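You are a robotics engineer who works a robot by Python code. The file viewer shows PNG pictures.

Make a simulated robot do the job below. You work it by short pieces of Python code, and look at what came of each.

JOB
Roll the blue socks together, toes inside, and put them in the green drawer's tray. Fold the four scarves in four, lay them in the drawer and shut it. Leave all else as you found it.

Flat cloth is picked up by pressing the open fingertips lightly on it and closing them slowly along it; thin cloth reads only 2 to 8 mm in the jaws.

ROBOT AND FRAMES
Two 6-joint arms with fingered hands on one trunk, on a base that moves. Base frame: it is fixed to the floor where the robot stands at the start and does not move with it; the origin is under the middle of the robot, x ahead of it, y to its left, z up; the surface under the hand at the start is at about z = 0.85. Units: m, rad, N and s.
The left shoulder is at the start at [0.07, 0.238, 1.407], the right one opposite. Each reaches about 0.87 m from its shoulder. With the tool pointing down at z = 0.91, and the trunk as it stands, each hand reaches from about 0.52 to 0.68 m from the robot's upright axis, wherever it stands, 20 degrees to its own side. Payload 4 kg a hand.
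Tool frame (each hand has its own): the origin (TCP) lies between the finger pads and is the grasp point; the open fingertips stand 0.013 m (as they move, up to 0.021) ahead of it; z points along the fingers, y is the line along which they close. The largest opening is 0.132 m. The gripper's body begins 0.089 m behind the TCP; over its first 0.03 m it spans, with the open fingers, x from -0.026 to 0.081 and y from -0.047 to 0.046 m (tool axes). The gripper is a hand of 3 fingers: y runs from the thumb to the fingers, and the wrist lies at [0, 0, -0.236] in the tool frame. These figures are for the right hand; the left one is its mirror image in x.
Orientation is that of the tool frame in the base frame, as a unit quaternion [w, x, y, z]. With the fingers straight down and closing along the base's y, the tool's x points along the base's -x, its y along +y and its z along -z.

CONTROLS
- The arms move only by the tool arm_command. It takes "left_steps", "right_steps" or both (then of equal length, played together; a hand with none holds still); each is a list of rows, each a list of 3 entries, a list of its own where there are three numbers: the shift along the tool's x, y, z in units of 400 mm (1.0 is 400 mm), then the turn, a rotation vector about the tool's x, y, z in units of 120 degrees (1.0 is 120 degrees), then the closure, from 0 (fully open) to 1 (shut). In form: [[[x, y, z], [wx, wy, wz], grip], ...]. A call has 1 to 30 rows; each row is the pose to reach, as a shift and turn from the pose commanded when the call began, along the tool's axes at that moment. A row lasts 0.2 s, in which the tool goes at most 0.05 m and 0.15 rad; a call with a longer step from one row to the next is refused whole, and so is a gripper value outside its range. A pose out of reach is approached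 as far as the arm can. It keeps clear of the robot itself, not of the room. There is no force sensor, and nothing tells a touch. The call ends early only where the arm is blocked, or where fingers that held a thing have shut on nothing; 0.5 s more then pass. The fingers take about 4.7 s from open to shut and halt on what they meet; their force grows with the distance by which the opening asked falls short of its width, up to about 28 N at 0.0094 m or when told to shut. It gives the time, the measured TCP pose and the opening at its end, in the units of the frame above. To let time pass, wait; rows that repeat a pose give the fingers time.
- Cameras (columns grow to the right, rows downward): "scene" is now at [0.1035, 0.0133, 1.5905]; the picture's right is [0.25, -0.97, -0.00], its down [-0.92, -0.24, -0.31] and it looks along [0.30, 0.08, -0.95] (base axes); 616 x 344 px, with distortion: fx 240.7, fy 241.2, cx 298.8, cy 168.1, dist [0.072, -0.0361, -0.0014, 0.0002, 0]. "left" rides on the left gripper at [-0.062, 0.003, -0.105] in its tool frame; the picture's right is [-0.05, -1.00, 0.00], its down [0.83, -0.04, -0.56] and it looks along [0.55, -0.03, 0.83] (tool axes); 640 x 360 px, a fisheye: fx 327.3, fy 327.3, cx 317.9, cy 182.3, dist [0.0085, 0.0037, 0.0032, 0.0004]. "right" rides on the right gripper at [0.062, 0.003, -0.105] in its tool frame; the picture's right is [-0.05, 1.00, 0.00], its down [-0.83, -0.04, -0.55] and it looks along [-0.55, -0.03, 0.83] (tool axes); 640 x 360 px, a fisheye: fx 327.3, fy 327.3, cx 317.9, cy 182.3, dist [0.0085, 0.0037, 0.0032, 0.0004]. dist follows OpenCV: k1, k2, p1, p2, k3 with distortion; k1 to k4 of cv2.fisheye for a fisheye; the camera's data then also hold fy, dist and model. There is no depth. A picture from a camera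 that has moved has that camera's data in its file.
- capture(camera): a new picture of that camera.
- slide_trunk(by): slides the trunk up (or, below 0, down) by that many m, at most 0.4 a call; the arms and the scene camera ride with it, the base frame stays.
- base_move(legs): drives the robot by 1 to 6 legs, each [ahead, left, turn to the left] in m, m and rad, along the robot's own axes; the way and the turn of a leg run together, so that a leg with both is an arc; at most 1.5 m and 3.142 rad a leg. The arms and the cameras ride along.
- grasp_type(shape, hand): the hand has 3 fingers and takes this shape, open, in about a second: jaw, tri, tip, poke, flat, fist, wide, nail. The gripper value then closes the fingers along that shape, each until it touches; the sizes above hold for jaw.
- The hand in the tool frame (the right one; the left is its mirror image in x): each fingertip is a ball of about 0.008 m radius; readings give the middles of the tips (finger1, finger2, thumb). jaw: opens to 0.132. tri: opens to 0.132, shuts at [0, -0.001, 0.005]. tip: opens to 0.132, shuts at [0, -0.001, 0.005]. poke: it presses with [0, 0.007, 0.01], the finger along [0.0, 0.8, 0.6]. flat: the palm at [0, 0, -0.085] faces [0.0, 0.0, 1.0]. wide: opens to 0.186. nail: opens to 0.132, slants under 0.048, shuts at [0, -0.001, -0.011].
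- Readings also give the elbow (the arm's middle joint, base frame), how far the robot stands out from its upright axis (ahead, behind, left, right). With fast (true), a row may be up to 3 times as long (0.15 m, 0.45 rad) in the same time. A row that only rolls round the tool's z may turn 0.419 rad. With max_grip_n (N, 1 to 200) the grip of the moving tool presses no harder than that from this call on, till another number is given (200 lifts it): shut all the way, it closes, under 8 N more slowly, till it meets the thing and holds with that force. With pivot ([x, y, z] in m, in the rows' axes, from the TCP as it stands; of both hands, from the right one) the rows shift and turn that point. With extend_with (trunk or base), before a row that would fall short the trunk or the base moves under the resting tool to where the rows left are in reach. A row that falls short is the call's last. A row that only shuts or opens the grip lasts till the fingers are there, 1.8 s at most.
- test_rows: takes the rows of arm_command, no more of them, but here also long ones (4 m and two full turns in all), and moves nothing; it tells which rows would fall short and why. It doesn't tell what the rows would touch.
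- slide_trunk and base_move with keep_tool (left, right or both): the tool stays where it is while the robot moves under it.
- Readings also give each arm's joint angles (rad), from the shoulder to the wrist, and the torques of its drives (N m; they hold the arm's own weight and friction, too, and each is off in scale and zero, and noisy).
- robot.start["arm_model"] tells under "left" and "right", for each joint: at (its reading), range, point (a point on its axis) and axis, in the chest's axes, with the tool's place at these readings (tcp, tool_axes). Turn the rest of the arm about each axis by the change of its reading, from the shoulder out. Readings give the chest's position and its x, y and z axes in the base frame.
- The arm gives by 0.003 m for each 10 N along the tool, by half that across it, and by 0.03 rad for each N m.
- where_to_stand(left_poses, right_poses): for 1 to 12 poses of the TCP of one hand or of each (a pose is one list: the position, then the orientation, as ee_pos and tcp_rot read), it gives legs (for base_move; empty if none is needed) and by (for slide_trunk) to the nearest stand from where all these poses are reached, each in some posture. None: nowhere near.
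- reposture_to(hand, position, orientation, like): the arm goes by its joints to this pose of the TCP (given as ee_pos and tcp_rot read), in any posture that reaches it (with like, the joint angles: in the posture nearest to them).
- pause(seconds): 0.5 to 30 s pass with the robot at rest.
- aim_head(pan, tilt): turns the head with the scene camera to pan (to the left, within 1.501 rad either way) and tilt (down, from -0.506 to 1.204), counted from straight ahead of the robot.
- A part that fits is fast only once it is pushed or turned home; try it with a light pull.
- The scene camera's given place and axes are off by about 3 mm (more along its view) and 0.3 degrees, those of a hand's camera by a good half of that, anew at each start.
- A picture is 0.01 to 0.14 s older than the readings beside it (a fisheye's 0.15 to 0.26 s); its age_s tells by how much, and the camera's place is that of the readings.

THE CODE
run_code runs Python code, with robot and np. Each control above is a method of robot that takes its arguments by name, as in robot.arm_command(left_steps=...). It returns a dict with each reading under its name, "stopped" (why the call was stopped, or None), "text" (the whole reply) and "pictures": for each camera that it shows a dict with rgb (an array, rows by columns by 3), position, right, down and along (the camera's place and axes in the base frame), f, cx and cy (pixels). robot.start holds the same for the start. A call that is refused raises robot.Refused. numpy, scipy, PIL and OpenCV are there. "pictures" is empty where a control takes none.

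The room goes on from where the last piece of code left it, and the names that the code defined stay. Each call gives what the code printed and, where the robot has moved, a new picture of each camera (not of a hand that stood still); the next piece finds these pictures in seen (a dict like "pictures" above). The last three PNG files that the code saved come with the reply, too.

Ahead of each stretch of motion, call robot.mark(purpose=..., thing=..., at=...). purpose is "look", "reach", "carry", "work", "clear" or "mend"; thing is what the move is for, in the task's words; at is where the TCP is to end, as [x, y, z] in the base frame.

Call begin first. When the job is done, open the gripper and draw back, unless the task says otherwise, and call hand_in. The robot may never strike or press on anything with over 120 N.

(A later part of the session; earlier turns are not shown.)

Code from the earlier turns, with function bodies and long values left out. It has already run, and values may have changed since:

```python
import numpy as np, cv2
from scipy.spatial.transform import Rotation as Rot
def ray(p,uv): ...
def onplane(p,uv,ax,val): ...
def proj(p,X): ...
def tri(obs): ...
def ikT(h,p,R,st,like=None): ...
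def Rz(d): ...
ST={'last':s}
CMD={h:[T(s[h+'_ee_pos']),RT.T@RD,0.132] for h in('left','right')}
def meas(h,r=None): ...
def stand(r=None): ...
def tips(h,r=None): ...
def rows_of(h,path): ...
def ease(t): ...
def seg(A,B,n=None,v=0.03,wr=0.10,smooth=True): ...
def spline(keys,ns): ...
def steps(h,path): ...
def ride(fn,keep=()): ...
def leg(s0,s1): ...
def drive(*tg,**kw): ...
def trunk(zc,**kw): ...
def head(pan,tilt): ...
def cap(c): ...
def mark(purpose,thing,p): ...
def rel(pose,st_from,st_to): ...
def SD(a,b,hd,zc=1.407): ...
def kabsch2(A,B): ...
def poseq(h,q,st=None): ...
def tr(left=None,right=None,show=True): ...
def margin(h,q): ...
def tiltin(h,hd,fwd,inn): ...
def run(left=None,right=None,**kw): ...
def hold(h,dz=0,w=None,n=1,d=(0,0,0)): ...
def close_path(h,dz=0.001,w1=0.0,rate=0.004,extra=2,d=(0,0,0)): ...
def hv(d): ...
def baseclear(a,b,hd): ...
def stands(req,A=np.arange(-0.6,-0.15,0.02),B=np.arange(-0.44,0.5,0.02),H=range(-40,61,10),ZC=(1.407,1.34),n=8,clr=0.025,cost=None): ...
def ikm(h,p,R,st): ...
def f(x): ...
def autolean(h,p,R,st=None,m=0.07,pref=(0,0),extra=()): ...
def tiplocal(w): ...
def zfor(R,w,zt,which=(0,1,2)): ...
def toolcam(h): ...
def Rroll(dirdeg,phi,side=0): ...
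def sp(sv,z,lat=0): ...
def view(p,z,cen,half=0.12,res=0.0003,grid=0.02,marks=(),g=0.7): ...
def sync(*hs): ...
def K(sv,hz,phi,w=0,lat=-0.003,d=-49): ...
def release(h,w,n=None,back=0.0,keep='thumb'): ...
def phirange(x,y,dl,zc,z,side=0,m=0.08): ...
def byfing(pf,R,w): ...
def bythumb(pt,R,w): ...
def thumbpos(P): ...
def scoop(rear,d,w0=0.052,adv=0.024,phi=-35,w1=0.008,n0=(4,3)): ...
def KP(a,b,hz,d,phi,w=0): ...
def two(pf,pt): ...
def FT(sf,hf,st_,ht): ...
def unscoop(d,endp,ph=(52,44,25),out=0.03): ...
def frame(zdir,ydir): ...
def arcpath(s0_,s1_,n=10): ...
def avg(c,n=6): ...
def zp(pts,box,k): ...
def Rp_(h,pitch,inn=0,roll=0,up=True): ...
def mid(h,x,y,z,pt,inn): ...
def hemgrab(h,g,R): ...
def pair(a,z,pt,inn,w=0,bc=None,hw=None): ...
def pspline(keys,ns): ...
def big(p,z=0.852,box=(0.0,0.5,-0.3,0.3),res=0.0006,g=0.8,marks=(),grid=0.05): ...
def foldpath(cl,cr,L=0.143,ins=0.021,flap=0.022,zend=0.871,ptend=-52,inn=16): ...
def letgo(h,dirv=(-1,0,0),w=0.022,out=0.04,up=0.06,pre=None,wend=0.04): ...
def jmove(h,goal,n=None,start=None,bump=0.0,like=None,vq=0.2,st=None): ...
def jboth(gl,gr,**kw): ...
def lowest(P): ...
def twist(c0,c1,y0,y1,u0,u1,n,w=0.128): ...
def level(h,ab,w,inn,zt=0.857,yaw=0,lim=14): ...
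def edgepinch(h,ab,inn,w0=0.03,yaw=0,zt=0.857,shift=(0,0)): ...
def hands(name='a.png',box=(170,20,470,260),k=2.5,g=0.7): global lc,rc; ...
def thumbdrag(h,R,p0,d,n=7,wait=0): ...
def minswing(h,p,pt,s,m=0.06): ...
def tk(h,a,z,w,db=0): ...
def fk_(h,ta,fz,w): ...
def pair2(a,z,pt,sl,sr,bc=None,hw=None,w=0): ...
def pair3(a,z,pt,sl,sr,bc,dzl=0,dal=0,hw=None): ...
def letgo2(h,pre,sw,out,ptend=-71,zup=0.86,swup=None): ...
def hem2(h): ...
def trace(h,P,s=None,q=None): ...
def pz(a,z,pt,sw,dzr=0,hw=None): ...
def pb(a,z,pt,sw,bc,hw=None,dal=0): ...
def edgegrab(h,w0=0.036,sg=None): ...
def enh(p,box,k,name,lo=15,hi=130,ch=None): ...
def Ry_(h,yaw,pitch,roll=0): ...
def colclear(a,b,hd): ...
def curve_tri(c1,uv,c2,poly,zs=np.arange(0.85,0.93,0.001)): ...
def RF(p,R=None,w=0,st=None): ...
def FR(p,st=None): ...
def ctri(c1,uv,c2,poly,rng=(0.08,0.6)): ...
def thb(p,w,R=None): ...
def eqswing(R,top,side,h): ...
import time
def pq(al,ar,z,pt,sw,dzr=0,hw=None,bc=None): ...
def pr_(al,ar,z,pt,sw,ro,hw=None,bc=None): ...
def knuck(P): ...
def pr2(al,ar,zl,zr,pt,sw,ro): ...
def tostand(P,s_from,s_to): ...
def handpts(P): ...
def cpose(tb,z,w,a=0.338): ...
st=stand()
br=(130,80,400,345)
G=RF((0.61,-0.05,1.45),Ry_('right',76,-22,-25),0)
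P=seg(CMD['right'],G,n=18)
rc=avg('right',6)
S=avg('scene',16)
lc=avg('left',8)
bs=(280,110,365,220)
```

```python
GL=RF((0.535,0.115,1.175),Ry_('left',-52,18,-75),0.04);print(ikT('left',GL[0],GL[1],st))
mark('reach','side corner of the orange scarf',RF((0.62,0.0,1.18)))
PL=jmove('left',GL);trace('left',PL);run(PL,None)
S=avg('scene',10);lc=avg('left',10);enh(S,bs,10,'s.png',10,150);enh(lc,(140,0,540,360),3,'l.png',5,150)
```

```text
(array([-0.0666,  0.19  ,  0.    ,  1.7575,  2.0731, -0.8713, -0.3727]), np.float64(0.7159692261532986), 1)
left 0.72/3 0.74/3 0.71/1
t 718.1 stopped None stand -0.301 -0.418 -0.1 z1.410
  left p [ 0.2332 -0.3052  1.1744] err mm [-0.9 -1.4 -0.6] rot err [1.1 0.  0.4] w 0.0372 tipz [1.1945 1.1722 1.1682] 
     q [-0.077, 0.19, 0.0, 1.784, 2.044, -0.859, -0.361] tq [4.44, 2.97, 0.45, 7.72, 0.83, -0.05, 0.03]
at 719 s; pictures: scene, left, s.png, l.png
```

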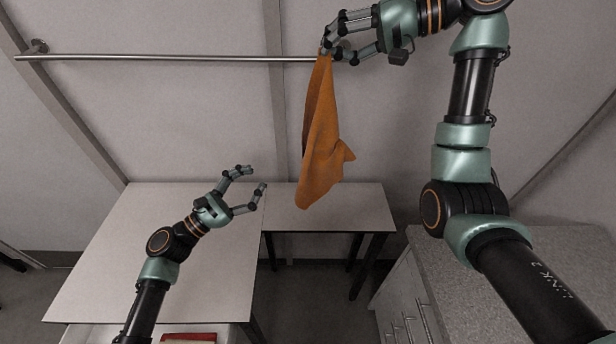

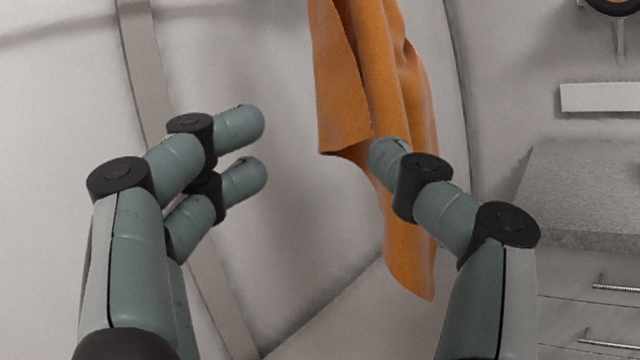

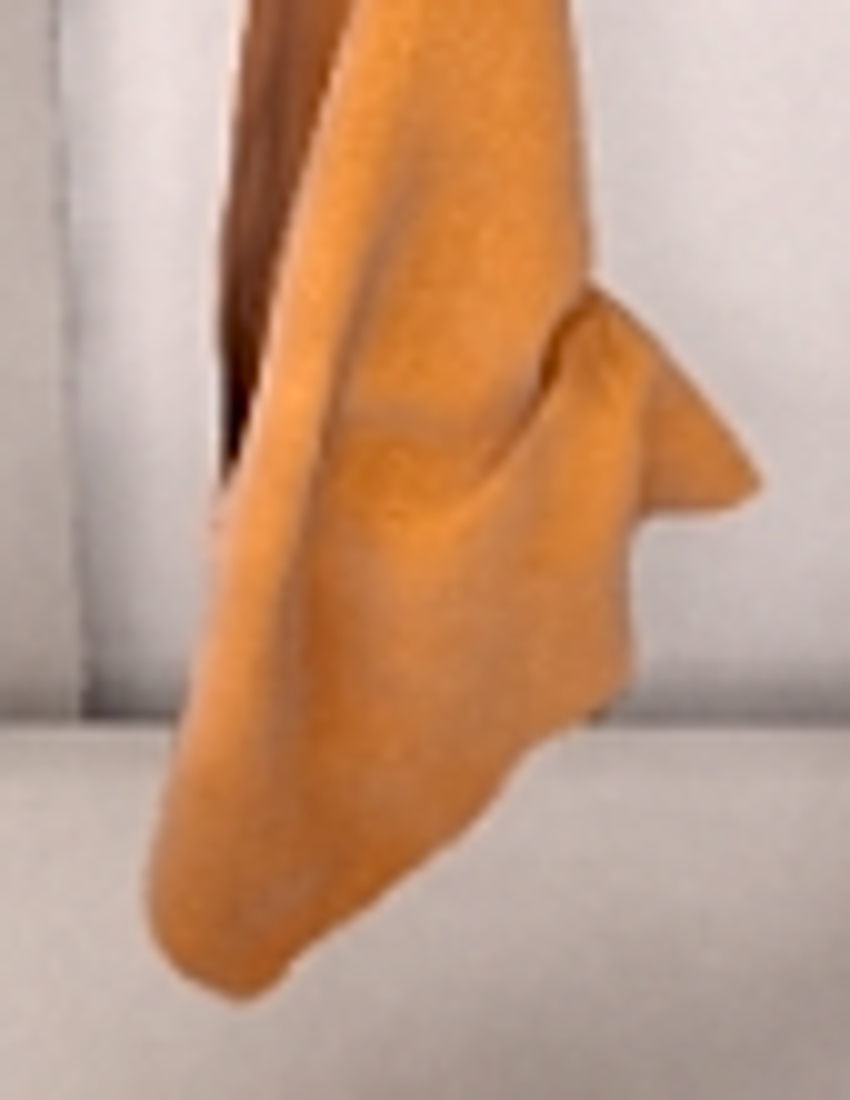

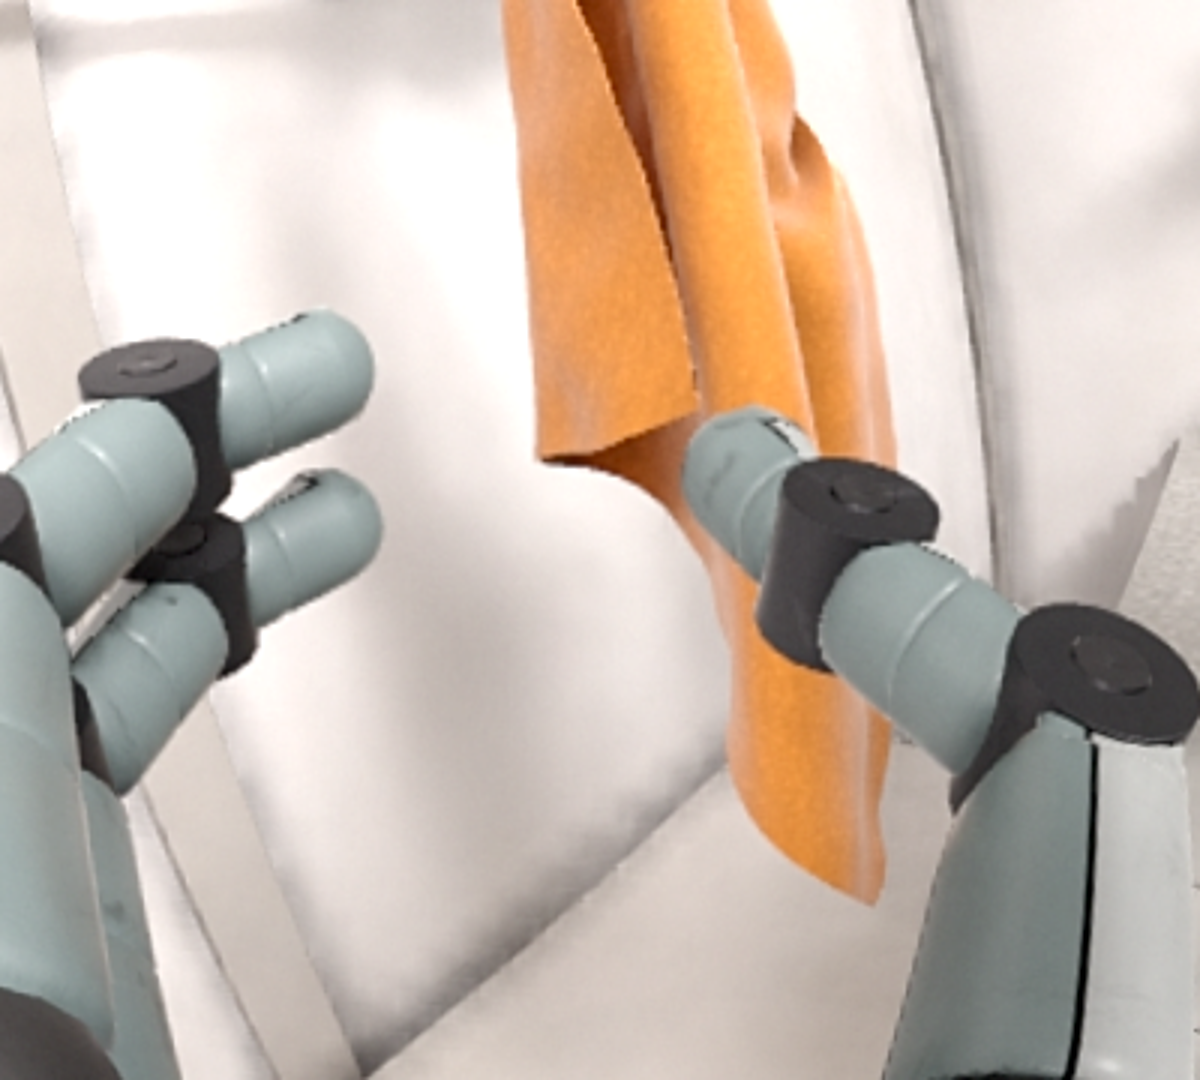

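```python
def movecam(c,pn,Rn,po,Ro):
    M=Ro@Rn.T;d=dict(c);d['position']=po+M@(c['position']-pn)
    for k in('right','down','along'): d[k]=M@c[k]
    return d
pn,Rn=meas('left');Ro=Rot.from_rotvec(np.radians([1.2,0.1,0.4])).as_matrix()@RF((0,0,0),Ry_('left',-55,0,-70))[1]
lo=movecam(lc,pn,Rn,np.array([0.2177,-0.2505,1.1302]),Ro)
S=avg('scene',12);lc=avg('left',12);bl=(300,60,420,200);enh(lc,bl,7.5,'l.png',5,130);b3=(285,110,325,185);enh(S,b3,14,'s.png',10,150)
for u1,u0 in [((697,410),(722,22)),((538,458),(612,75))]:
    X,e=tri([(lc,zp([u1],(140,0),3)[0]),(lo,zp([u0],(0,0),2)[0])]);print(np.round(FR(X),4),e,(proj(S,X)-b3[:2])*14)
X,e=tri([(lc,zp([(875,905)],(140,0),3)[0]),(S,zp([(240,1005)],bs,10)[0])]);print('bottom',np.round(FR(X),4),e)
for u1 in [(697,410),(538,458),(660,220),(580,10)]:
    d=ray(lc,zp([u1],(140,0),3))[0];print(u1,[(np.round(FR(lc['position']+t*d),3).tolist(),np.round((proj(S,lc['position']+t*d)[0]-b3[:2])*14).tolist()) for t in (0.22,0.24,0.26,0.28)])
```

```text
[0.57   0.0211 1.1629] [array([1.9, 2. ]), array([-1.9, -1.5])] [[ 79.8912 855.475 ]]
[ 0.6756 -0.035   1.1385] [array([0.7, 0.8]), array([-0.8, -0.7])] [[355.3486 576.2874]]
bottom [ 0.5572 -0.0149  1.0043] [array([0.7, 0.6]), array([ 0. , -0.3])]
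(697, 410) [([0.573, 0.019, 1.164], [93.0, 841.0]), ([0.584, 0.002, 1.16], [179.0, 812.0]), ([0.595, -0.014, 1.157], [263.0, 783.0]), ([0.606, -0.03, 1.153], [344.0, 755.0])]
(538, 458) [([0.601, 0.043, 1.16], [-26.0, 749.0]), ([0.615, 0.029, 1.156], [49.0, 714.0]), ([0.628, 0.014, 1.153], [121.0, 680.0]), ([0.642, 0.0, 1.149], [191.0, 648.0])]
(660, 220) [([0.575, 0.016, 1.207], [103.0, 669.0]), ([0.586, -0.0, 1.207], [195.0, 624.0]), ([0.597, -0.017, 1.208], [284.0, 581.0]), ([0.609, -0.033, 1.208], [372.0, 539.0])]
(580, 10) [([0.577, 0.025, 1.255], [42.0, 452.0]), ([0.588, 0.01, 1.26], [135.0, 387.0]), ([0.6, -0.006, 1.265], [226.0, 322.0]), ([0.611, -0.021, 1.27], [316.0, 259.0])]
at 719 s; pictures: l.png, s.png
```

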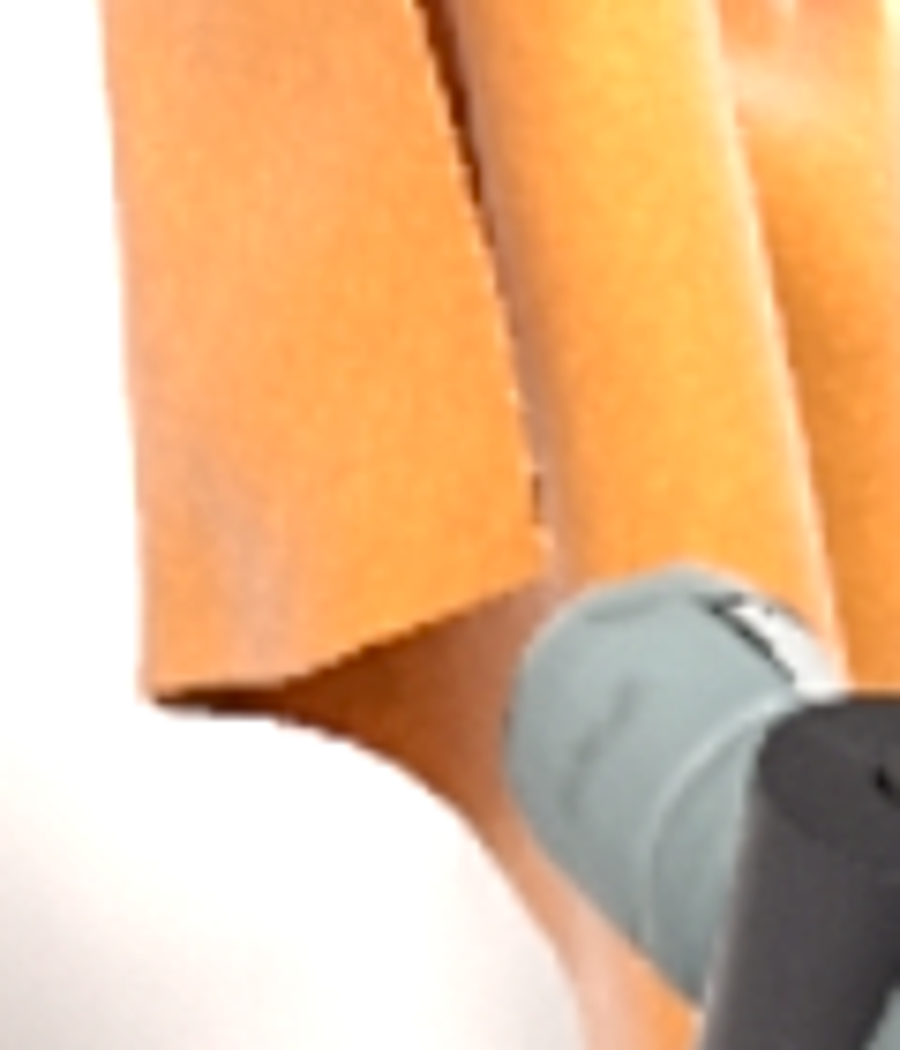

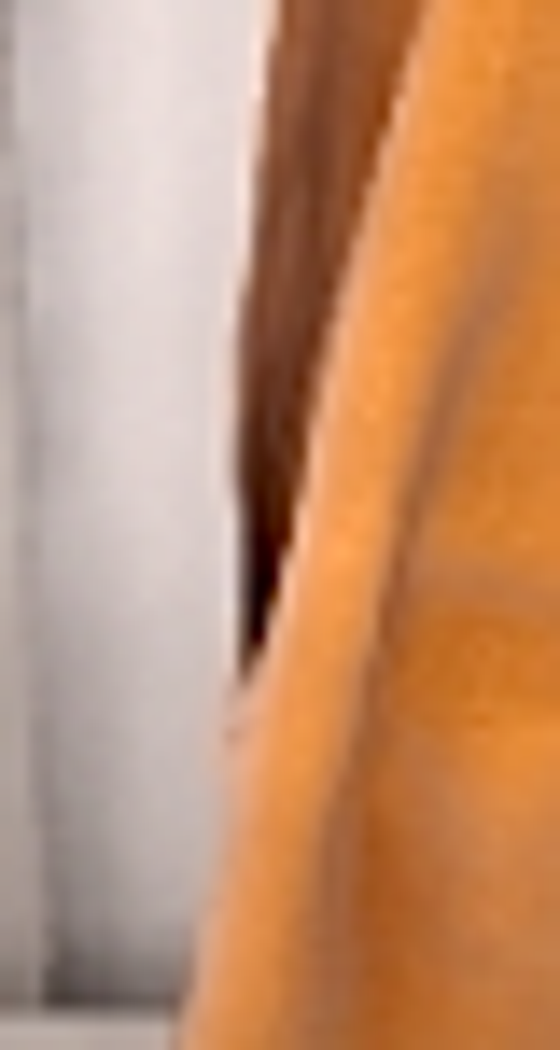

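```python
D1=np.array([0.591,-0.008,1.158]);eL1=np.array([0.97,-0.08,-0.22]);eL1/=np.linalg.norm(eL1);eV1=np.array([0.05,0,1.0])
qL=np.array(ST['last']['left_joint angles'])
for yaw,pt,ro in [(-55,38,-30),(-50,36,-35),(-45,36,-35),(-45,32,-40),(-40,32,-40),(-50,30,-45)]:
    R=Ry_('left',yaw,pt,ro);o=[]
    for p in [(0.613,-0.019,1.135),(0.612,-0.020,1.169)]:
        G=thb(p,0.04,R);o.append('%.2f/%d'%ikT('left',G[0],G[1],stand(),like=qL)[1:])
    print(yaw,pt,ro,np.round(eqswing(R,eV1,eL1,'left')),o,'knuckle',np.round(np.array([0.612,-0.02,1.169])-0.055*R[:,2]-0.028*R[:,1],3),np.round(R[:,1],2))
```

```text
-55 38 -30 [67. 43.] ['0.07/1', '0.00/1'] knuckle [ 0.584 -0.005  1.116] [0.1  0.72 0.68]
-50 36 -35 [61. 42.] ['-0.00/1', '-0.04/1'] knuckle [ 0.58  -0.007  1.118] [0.13 0.74 0.66]
-45 36 -35 [60. 42.] ['-0.06/1', '-0.10/1'] knuckle [ 0.579 -0.009  1.118] [0.07 0.75 0.66]
-45 32 -40 [55. 41.] ['-0.05/1', '-0.10/1'] knuckle [ 0.574 -0.008  1.122] [0.17 0.74 0.65]
-40 32 -40 [53. 41.] ['-0.12/1', '-0.17/1'] knuckle [ 0.573 -0.011  1.122] [0.1  0.75 0.65]
-50 30 -45 [53. 42.] ['0.01/1', '-0.02/1'] knuckle [ 0.573 -0.004  1.124] [0.31 0.73 0.61]
at 719 s; pictures: none, as the robot has not moved
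```

```python
H0=np.array([0.61,-0.05,1.45]);qR=np.array(ST['last']['right_joint angles'])
for hx,hy,dy in [(0.64,0.02,0),(0.65,0.03,0),(0.65,0.03,8),(0.64,0.05,8),(0.66,0.04,12)]:
    G=RF((hx,hy,1.45),Ry_('right',76+dy,-22,-25));mr=ikT('right',G[0],G[1],stand(),like=qR)[1:];M=Rz(dy);H=np.array([hx,hy,1.45]);o=[]
    for yaw,pt,ro in [(-55,38,-30),(-50,34,-38),(-45,32,-40)]:
        R=M@Ry_('left',yaw,pt,ro)
        o.append(['%.2f/%d'%ikT('left',*thb(H+M@(np.array(p)-H0),0.04,R)[:2],stand(),like=qL)[1:] for p in [(0.613,-0.019,1.135),(0.612,-0.020,1.169)]])
    print(hx,hy,dy,'R %.2f/%d'%mr,o)
```

```text
0.64 0.02 0 R 0.29/5 [['0.40/1', '0.35/1'], ['0.32/1', '0.29/1'], ['0.25/1', '0.24/1']]
0.65 0.03 0 R 0.32/5 [['0.30/3', '0.41/1'], ['0.39/1', '0.35/1'], ['0.31/1', '0.28/1']]
0.65 0.03 8 R 0.28/5 [['0.32/1', '0.28/1'], ['0.25/1', '0.24/1'], ['0.20/1', '0.18/1']]
0.64 0.05 8 R 0.29/5 [['0.37/1', '0.34/1'], ['0.33/1', '0.32/1'], ['0.28/1', '0.27/1']]
0.66 0.04 12 R 0.29/5 [['0.32/1', '0.28/1'], ['0.25/1', '0.23/1'], ['0.19/1', '0.17/1']]
at 719 s; pictures: none, as the robot has not moved
```

```python
H1=np.array([0.64,0.025,1.45]);dH=H1-H0;RE=Ry_('left',-52,36,-34)
PR=seg(CMD['right'],RF(H1,Ry_('right',76,-22,-25),0),n=12)
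pre=thb(np.array([0.613,-0.019,1.135])+dH+[-0.028,0.052,-0.022],0.04)
PL=jmove('left',pre,n=12);trace('left',PL);trace('right',PR);run(PL,PR)
time.sleep(2.0)
S=avg('scene',10);lc=avg('left',10);b3=(245,90,335,220);enh(S,b3,8,'s.png',10,150);bl=(220,0,520,260);enh(lc,bl,4,'l.png',5,130)
```

```text
left 0.70/1 0.69/1 0.67/1 0.65/1 0.63/1 0.59/4 0.55/4 0.51/4 0.48/4 0.44/4 0.42/4 0.40/4
right 0.23/5 0.23/5 0.24/5 0.24/5 0.25/5 0.25/5 0.26/5 0.27/5 0.28/5 0.28/5 0.29/5 0.30/5
t 721.9 stopped None stand -0.300 -0.418 -0.1 z1.410
  left p [ 0.3149 -0.2879  1.129 ] err mm [-1.3  0.1 -0.4] rot err [0.9 0.  0.3] w 0.0372 tipz [1.1566 1.1458 1.1121] 
     q [0.337, 0.086, 0.0, 0.923, 2.459, -1.3, -1.614] tq [8.81, 1.97, 0.34, 7.3, 0.68, -0.29, 0.03]
  right p [ 0.3464 -0.3964  1.4499] err mm [ 7.3 -2.5 -0.1] rot err [ 0.2  0.9 -0.8] w 0.0018 tipz [1.4492 1.4581 1.4448] 
     q [1.154, -0.113, 0.0, 1.333, 1.031, -1.703, -1.051] tq [18.27, -1.19, 0.14, 4.82, 0.61, 0.79, -0.01]
at 722 s; pictures: scene, right, left, s.png, l.png
```

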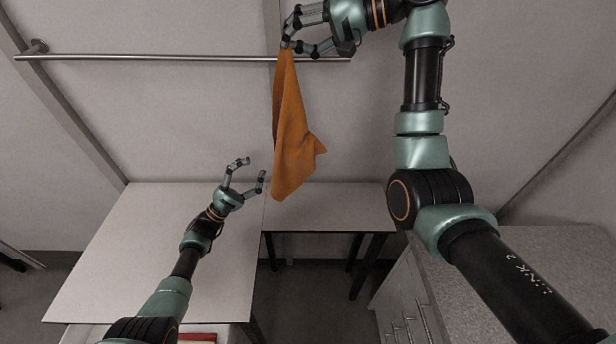

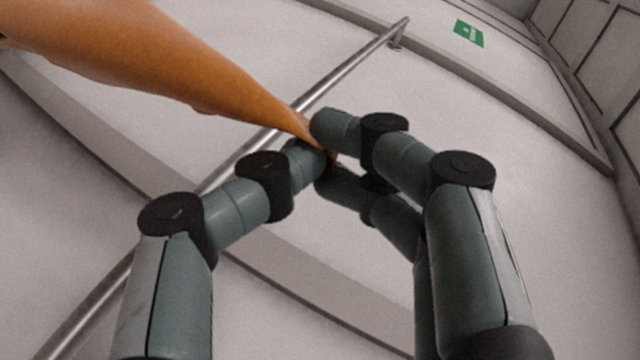

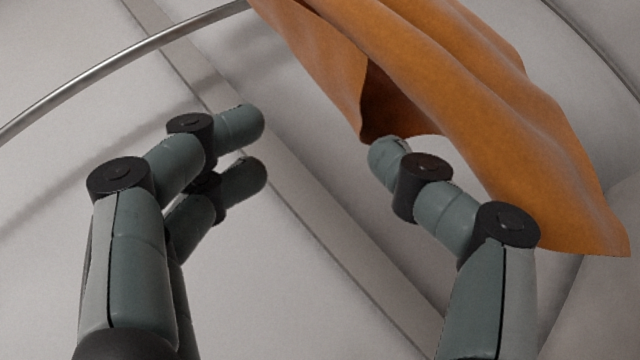

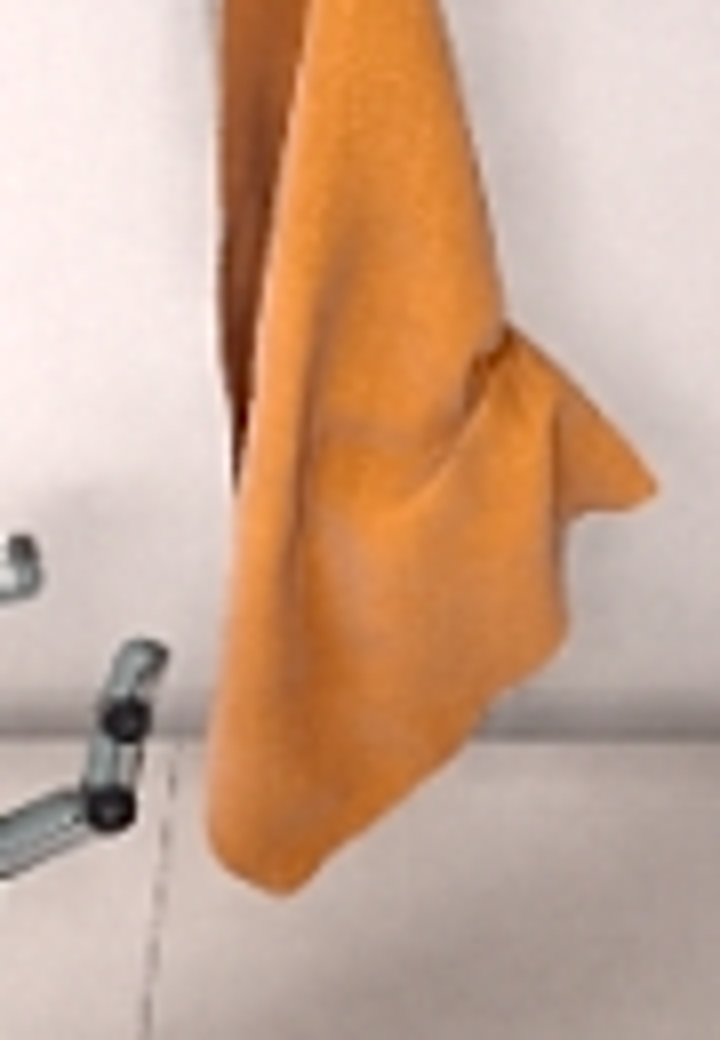

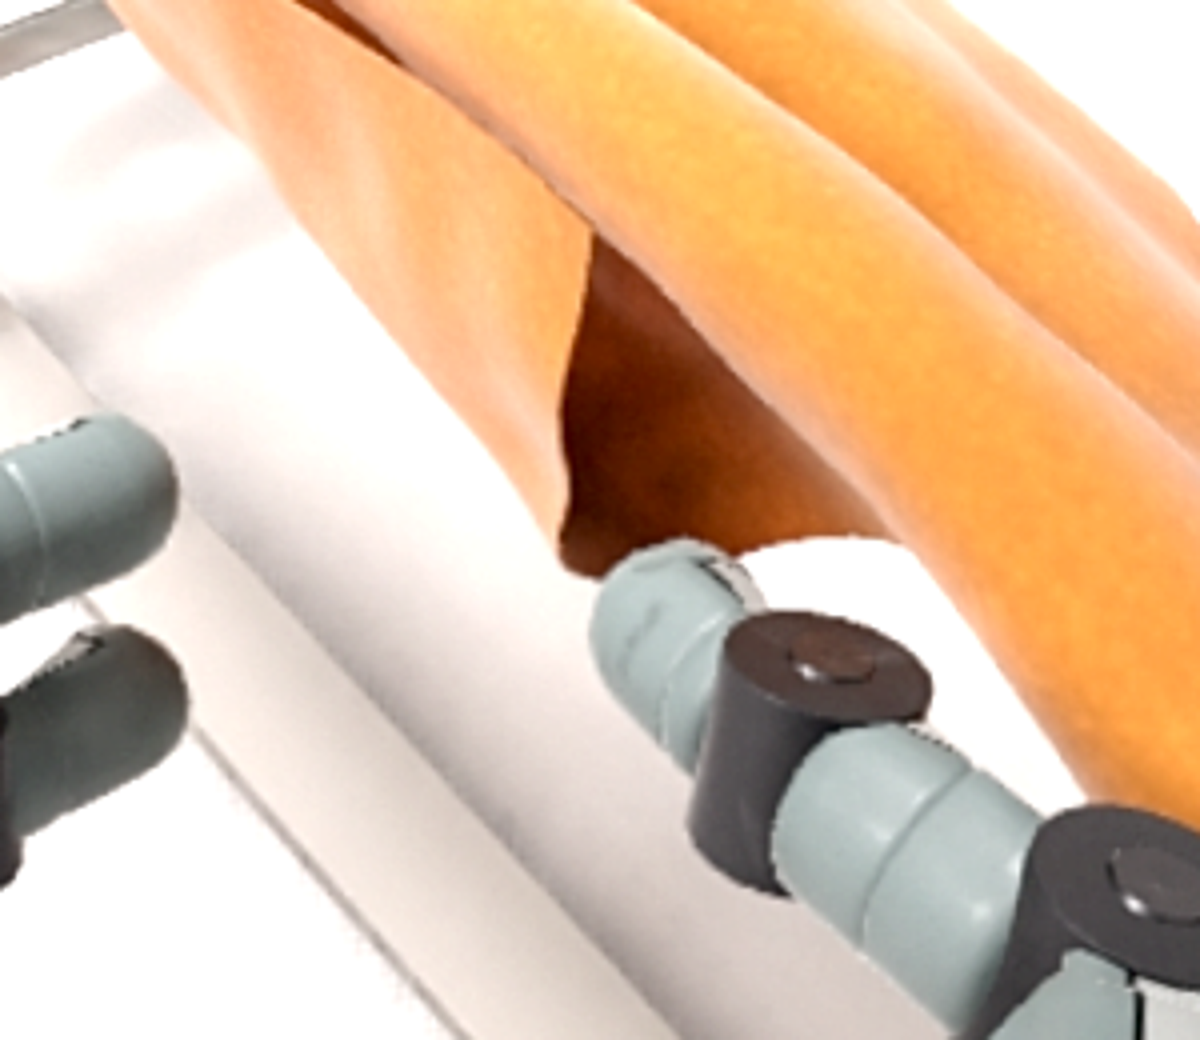

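```python
S=avg('scene',10);lc=avg('left',10);enh(lc,bl,4,'l.png',5,130);enh(S,b3,8,'s.png',10,150)
silS=zp([(220,0),(220,280),(228,390),(238,490),(245,560)],b3,8)
for uv in [(300,3),(400,65),(520,160),(595,232)]:
    X,e=ctri(lc,zp([uv],bl,4)[0],S,silS,(0.1,0.3));print(uv,np.round(FR(X),4),e)
print(D1+dH,(proj(lc,RF(D1+dH))-bl[:2])*4)
for uv in [(595,232),(578,310),(560,410),(570,490),(560,550)]:
    d=ray(lc,zp([uv],bl,4))[0];print(uv,[np.round(FR(lc['position']+t*d),3).tolist() for t in (0.15,0.17,0.19,0.21,0.23)])
```

```text
(300, 3) [0.6204 0.0664 1.2211] 0.1
(400, 65) [0.6188 0.0658 1.2001] 0.1
(520, 160) [0.6184 0.066  1.1761] 0.0
(595, 232) [0.6196 0.066  1.1616] 0.1
[0.621 0.067 1.158] [[605.6053 257.9087]]
(595, 232) [[0.605, 0.082, 1.153], [0.618, 0.068, 1.161], [0.63, 0.054, 1.168], [0.643, 0.041, 1.175], [0.656, 0.027, 1.182]]
(578, 310) [[0.612, 0.086, 1.149], [0.625, 0.073, 1.156], [0.639, 0.06, 1.163], [0.652, 0.047, 1.169], [0.666, 0.034, 1.176]]
(560, 410) [[0.62, 0.092, 1.143], [0.634, 0.08, 1.149], [0.649, 0.067, 1.155], [0.664, 0.055, 1.161], [0.678, 0.043, 1.167]]
(570, 490) [[0.625, 0.095, 1.136], [0.64, 0.083, 1.141], [0.656, 0.072, 1.146], [0.671, 0.06, 1.151], [0.686, 0.048, 1.156]]
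(560, 550) [[0.629, 0.099, 1.132], [0.645, 0.088, 1.137], [0.661, 0.077, 1.141], [0.677, 0.065, 1.146], [0.692, 0.054, 1.15]]
at 722 s; pictures: l.png, s.png
```

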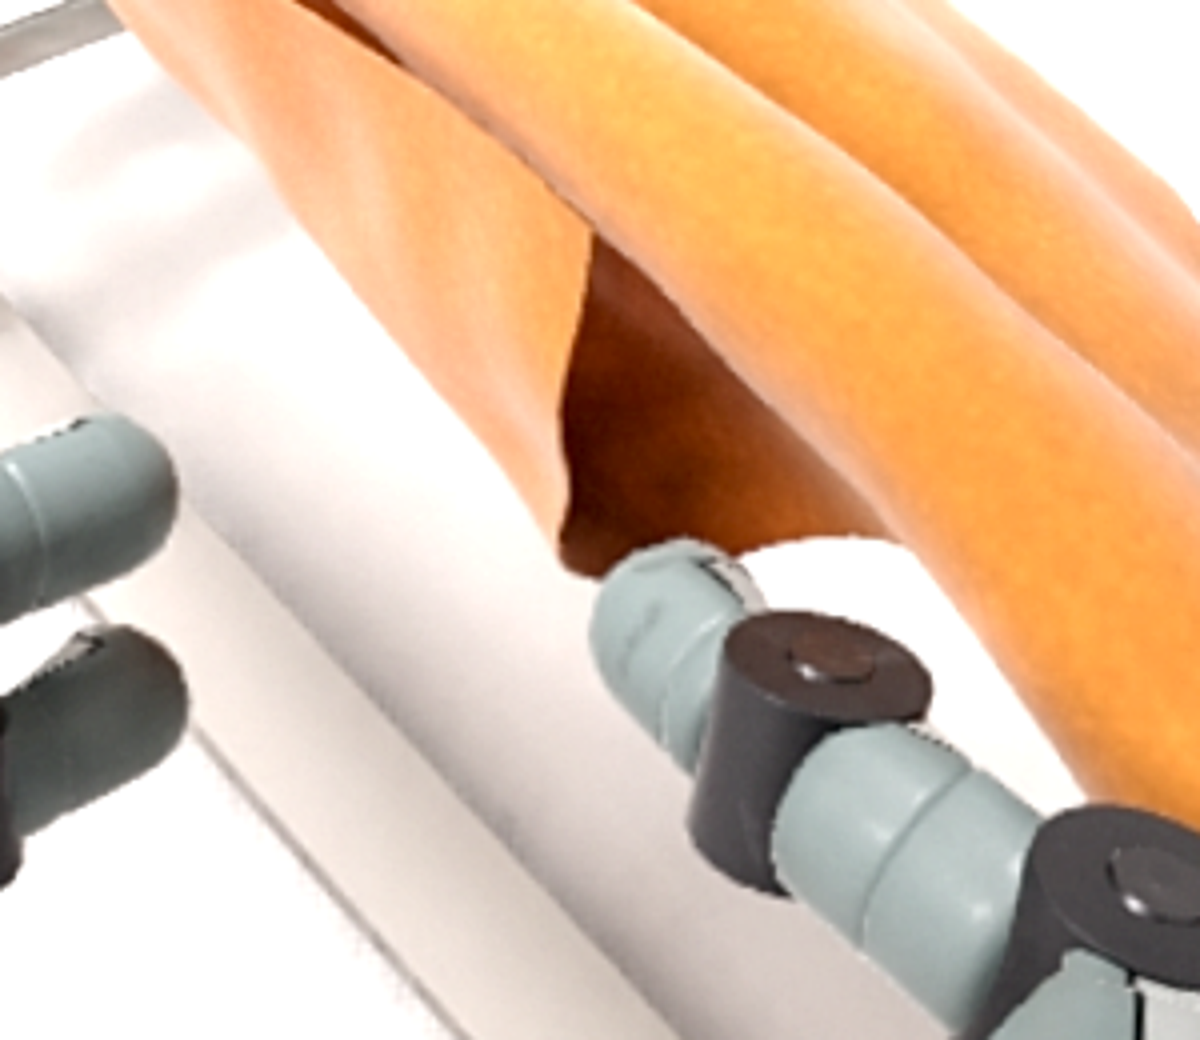

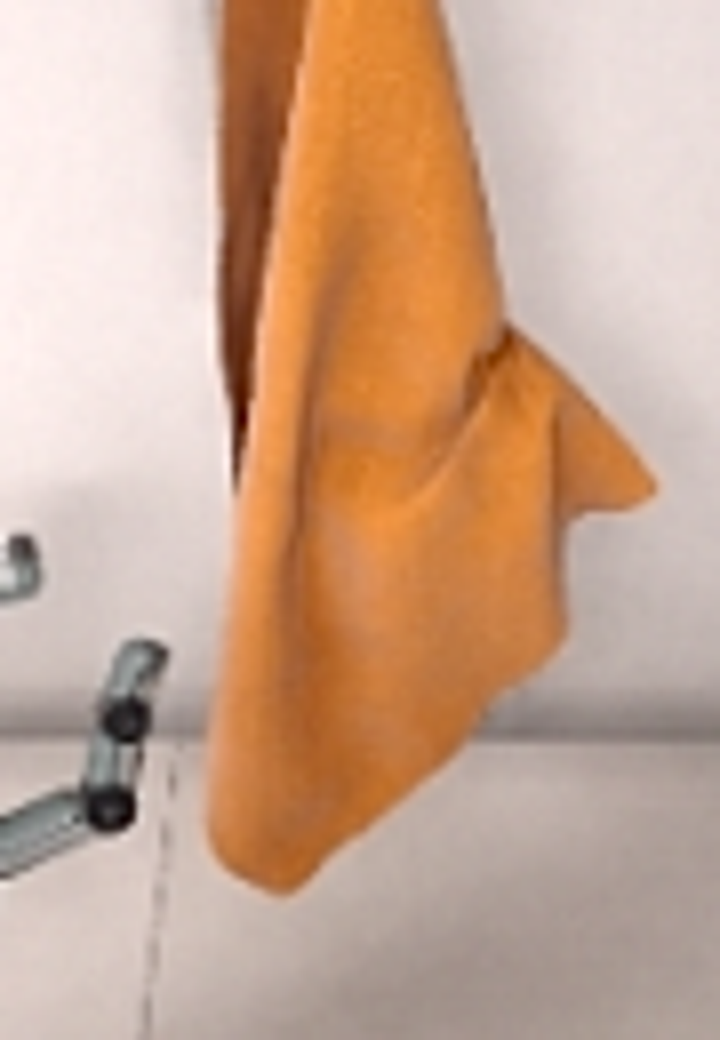

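```python
l0=lc;low0=zp([(595,232),(578,310),(560,410),(570,490),(560,550)],bl,4)
P=spline([CMD['left'],thb((0.634,0.075,1.122),0.04),thb((0.642,0.055,1.136),0.04)],[3,3]);trace('left',P);run(P,None)
time.sleep(0.4);lc=avg('left',10);S=avg('scene',6);enh(lc,bl,4,'l.png',5,130);enh(S,b3,8,'s.png',10,150)
```

```text
left 0.41/4 0.42/4 0.43/1 0.41/1 0.38/1 0.36/1
t 723.9 stopped None stand -0.300 -0.419 -0.1 z1.410
  left p [ 0.3429 -0.3421  1.1513] err mm [-1.  -0.9 -1.1] rot err [0.9 0.  0.3] w 0.0372 tipz [1.1789 1.1681 1.1344] 
     q [0.414, -0.016, 0.0, 0.892, 2.382, -1.227, -1.63] tq [8.98, -0.47, 0.57, 7.38, 0.62, -0.3, 0.05]
at 727 s; pictures: scene, left, l.png, s.png
```

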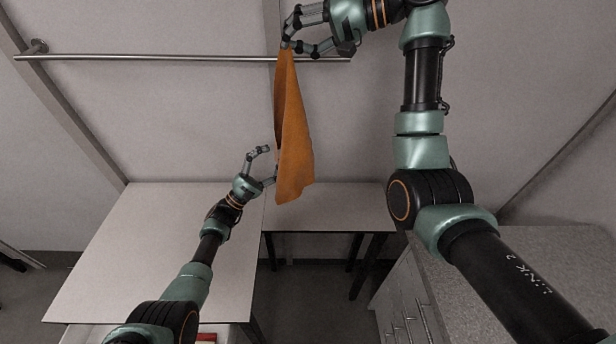

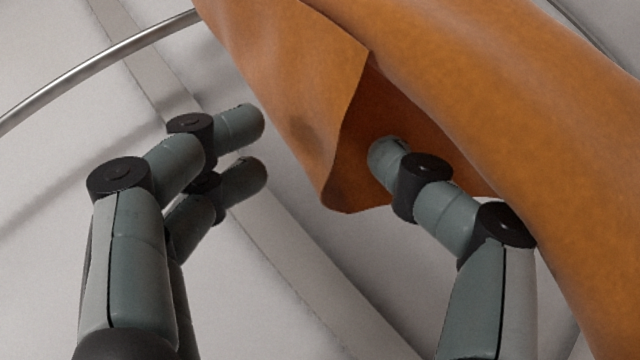

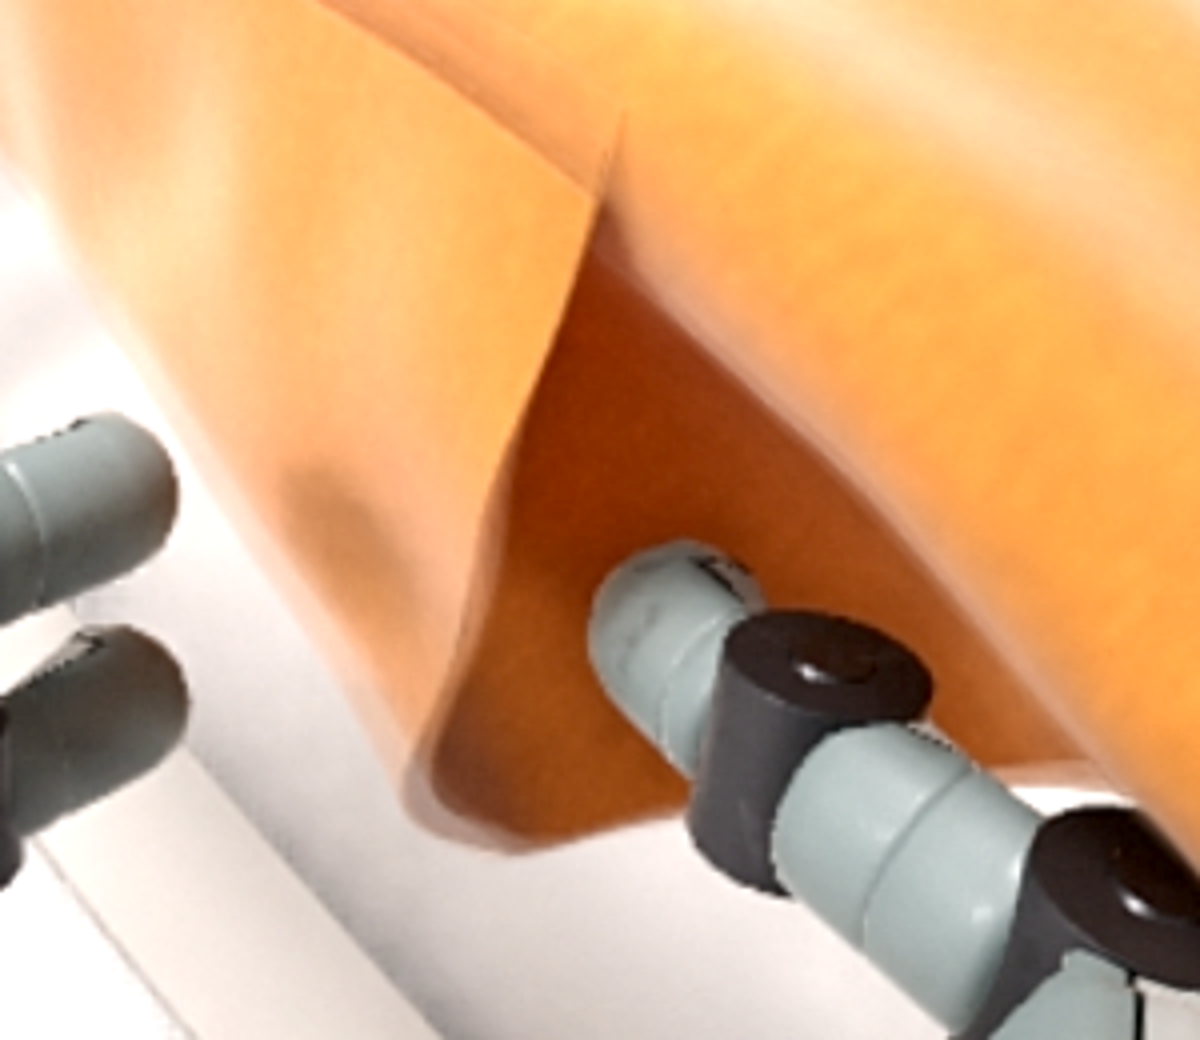

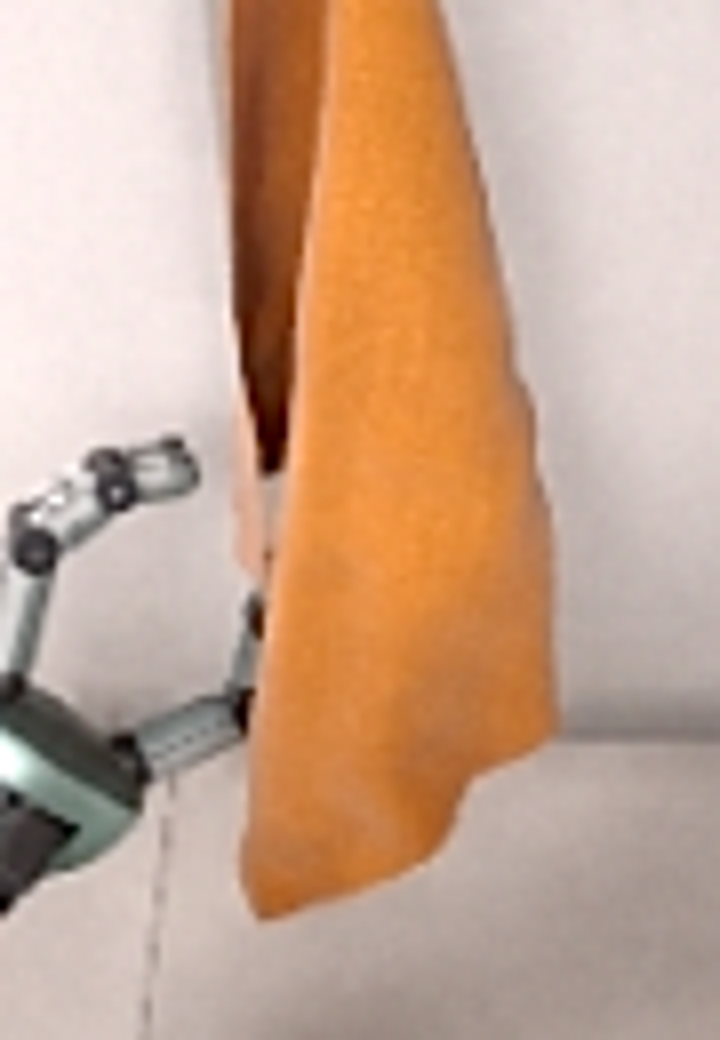

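```python
lc=avg('left',10);S=avg('scene',12);enh(lc,bl,4,'l.png',5,150);b4=(258,120,298,180);enh(S,b4,16,'s.png',10,160)
t_=thumbpos(CMD['left']);print((proj(S,t_)-b4[:2])*16)
```

```text
[[351.1753 630.2866]]
at 727 s; pictures: l.png, s.png
```

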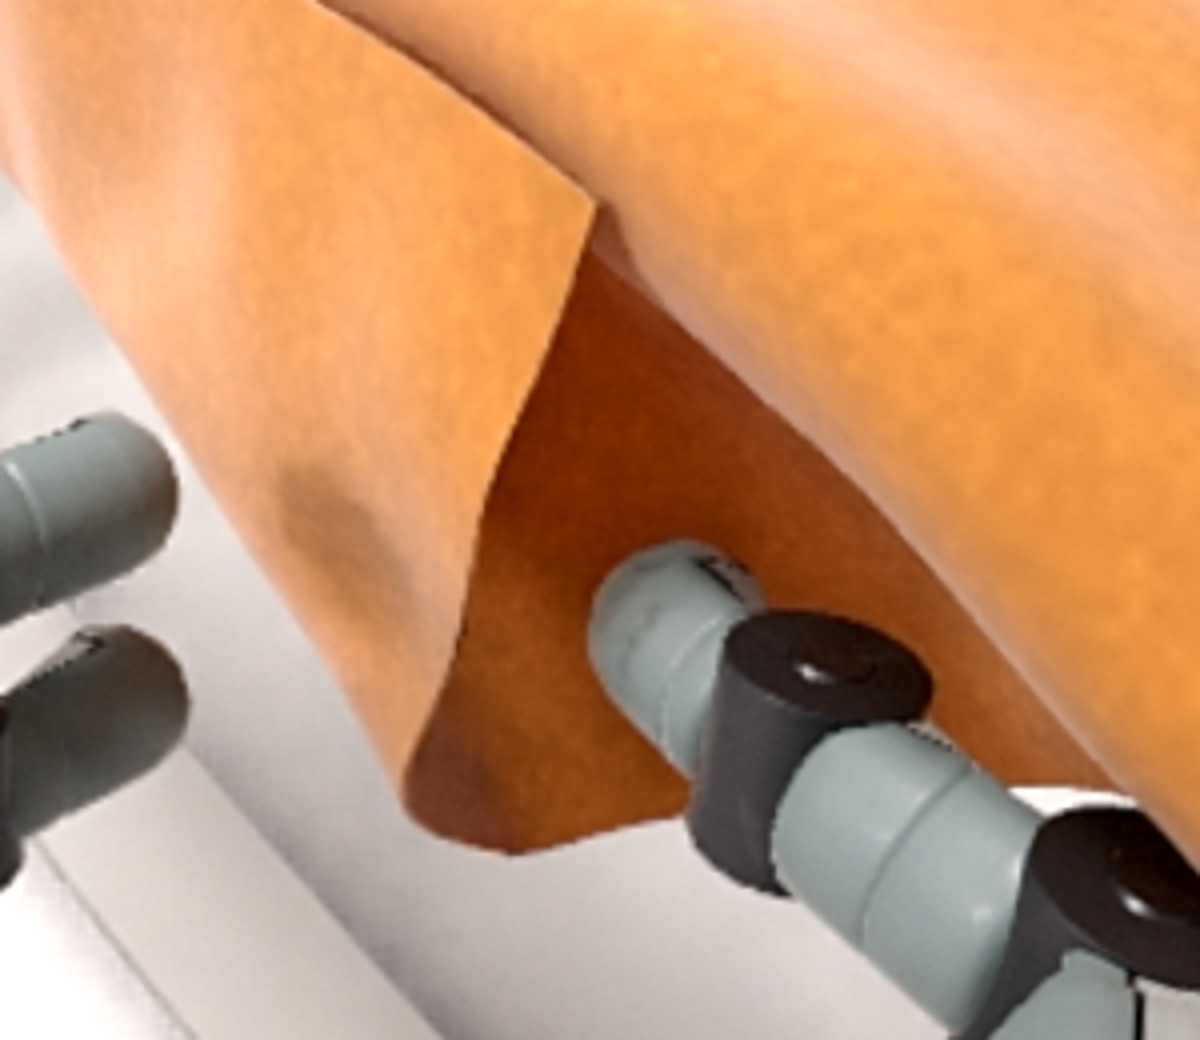

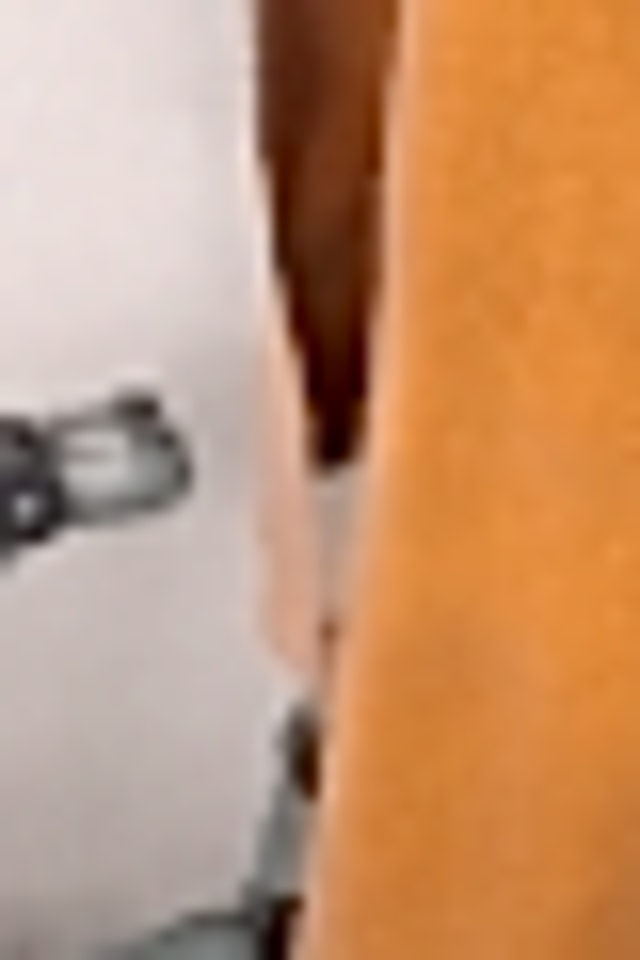

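```python
print(tri([(lc,zp([(597,203)],bl,4)[0]),(S,zp([(322,700)],b4,16)[0])]));X,e=tri([(lc,zp([(597,203)],bl,4)[0]),(S,zp([(322,700)],b4,16)[0])]);print(FR(X))
lowS=zp([(322,700),(285,675),(262,630),(255,500),(258,400)],b4,16)
for uv in [(570,290),(530,390),(485,505),(462,630)]:
    X,e=ctri(lc,zp([uv],bl,4)[0],S,lowS,(0.09,0.22));print(uv,np.round(FR(X),4),e)
verS=zp([(322,700),(315,500),(295,330),(262,150)],b4,16)
for uv in [(520,135),(420,65),(320,3)]:
    X,e=ctri(lc,zp([uv],bl,4)[0],S,verS,(0.09,0.22));print('v',uv,np.round(FR(X),4),e)
print(FR(np.array(tips('left')[2])))
```

```text
(array([ 0.3022, -0.3609,  1.1599]), [array([ 1.4, -0.3]), array([-0.1, -0.1])])
[0.6023 0.0586 1.1599]
(570, 290) [0.608  0.0627 1.1574] 0.0
(530, 390) [0.6156 0.0667 1.1551] 0.0
(485, 505) [0.6261 0.0706 1.1528] 0.0
(462, 630) [0.6402 0.0725 1.1489] 0.0
v (520, 135) [0.6031 0.0579 1.1696] 0.1
v (420, 65) [0.6041 0.0577 1.1816] 0.0
v (320, 3) [0.6059 0.0571 1.1952] 0.1
[0.6412 0.0547 1.1344]
at 727 s; pictures: none, as the robot has not moved
```

```python
R0_=RE;RE=Ry_('left',-60,36,-30)
P=spline([CMD['left'],thb((0.631,0.058,1.146),0.04),thb((0.627,0.0585,1.170),0.036)],[3,4]);trace('left',P);run(P,None)
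time.sleep(1.0);lc=avg('left',6);S=avg('scene',6);enh(lc,bl,4,'l.png',5,150);enh(S,b4,16,'s.png',10,160)
```

```text
left 0.39/1 0.42/1 0.45/1 0.44/1 0.43/1 0.42/1 0.42/1
t 728.8 stopped None stand -0.300 -0.419 -0.1 z1.410
  left p [ 0.3292 -0.3416  1.1843] err mm [-0.8 -1.3 -1.6] rot err [ 1.1 -0.1  0.2] w 0.0353 tipz [1.2113 1.2026 1.1671] 
     q [0.405, 0.016, 0.0, 1.014, 2.309, -1.258, -1.497] tq [9.18, -0.4, 0.36, 7.6, 0.85, -0.23, 0.03]
at 730 s; pictures: scene, left, l.png, s.png
```

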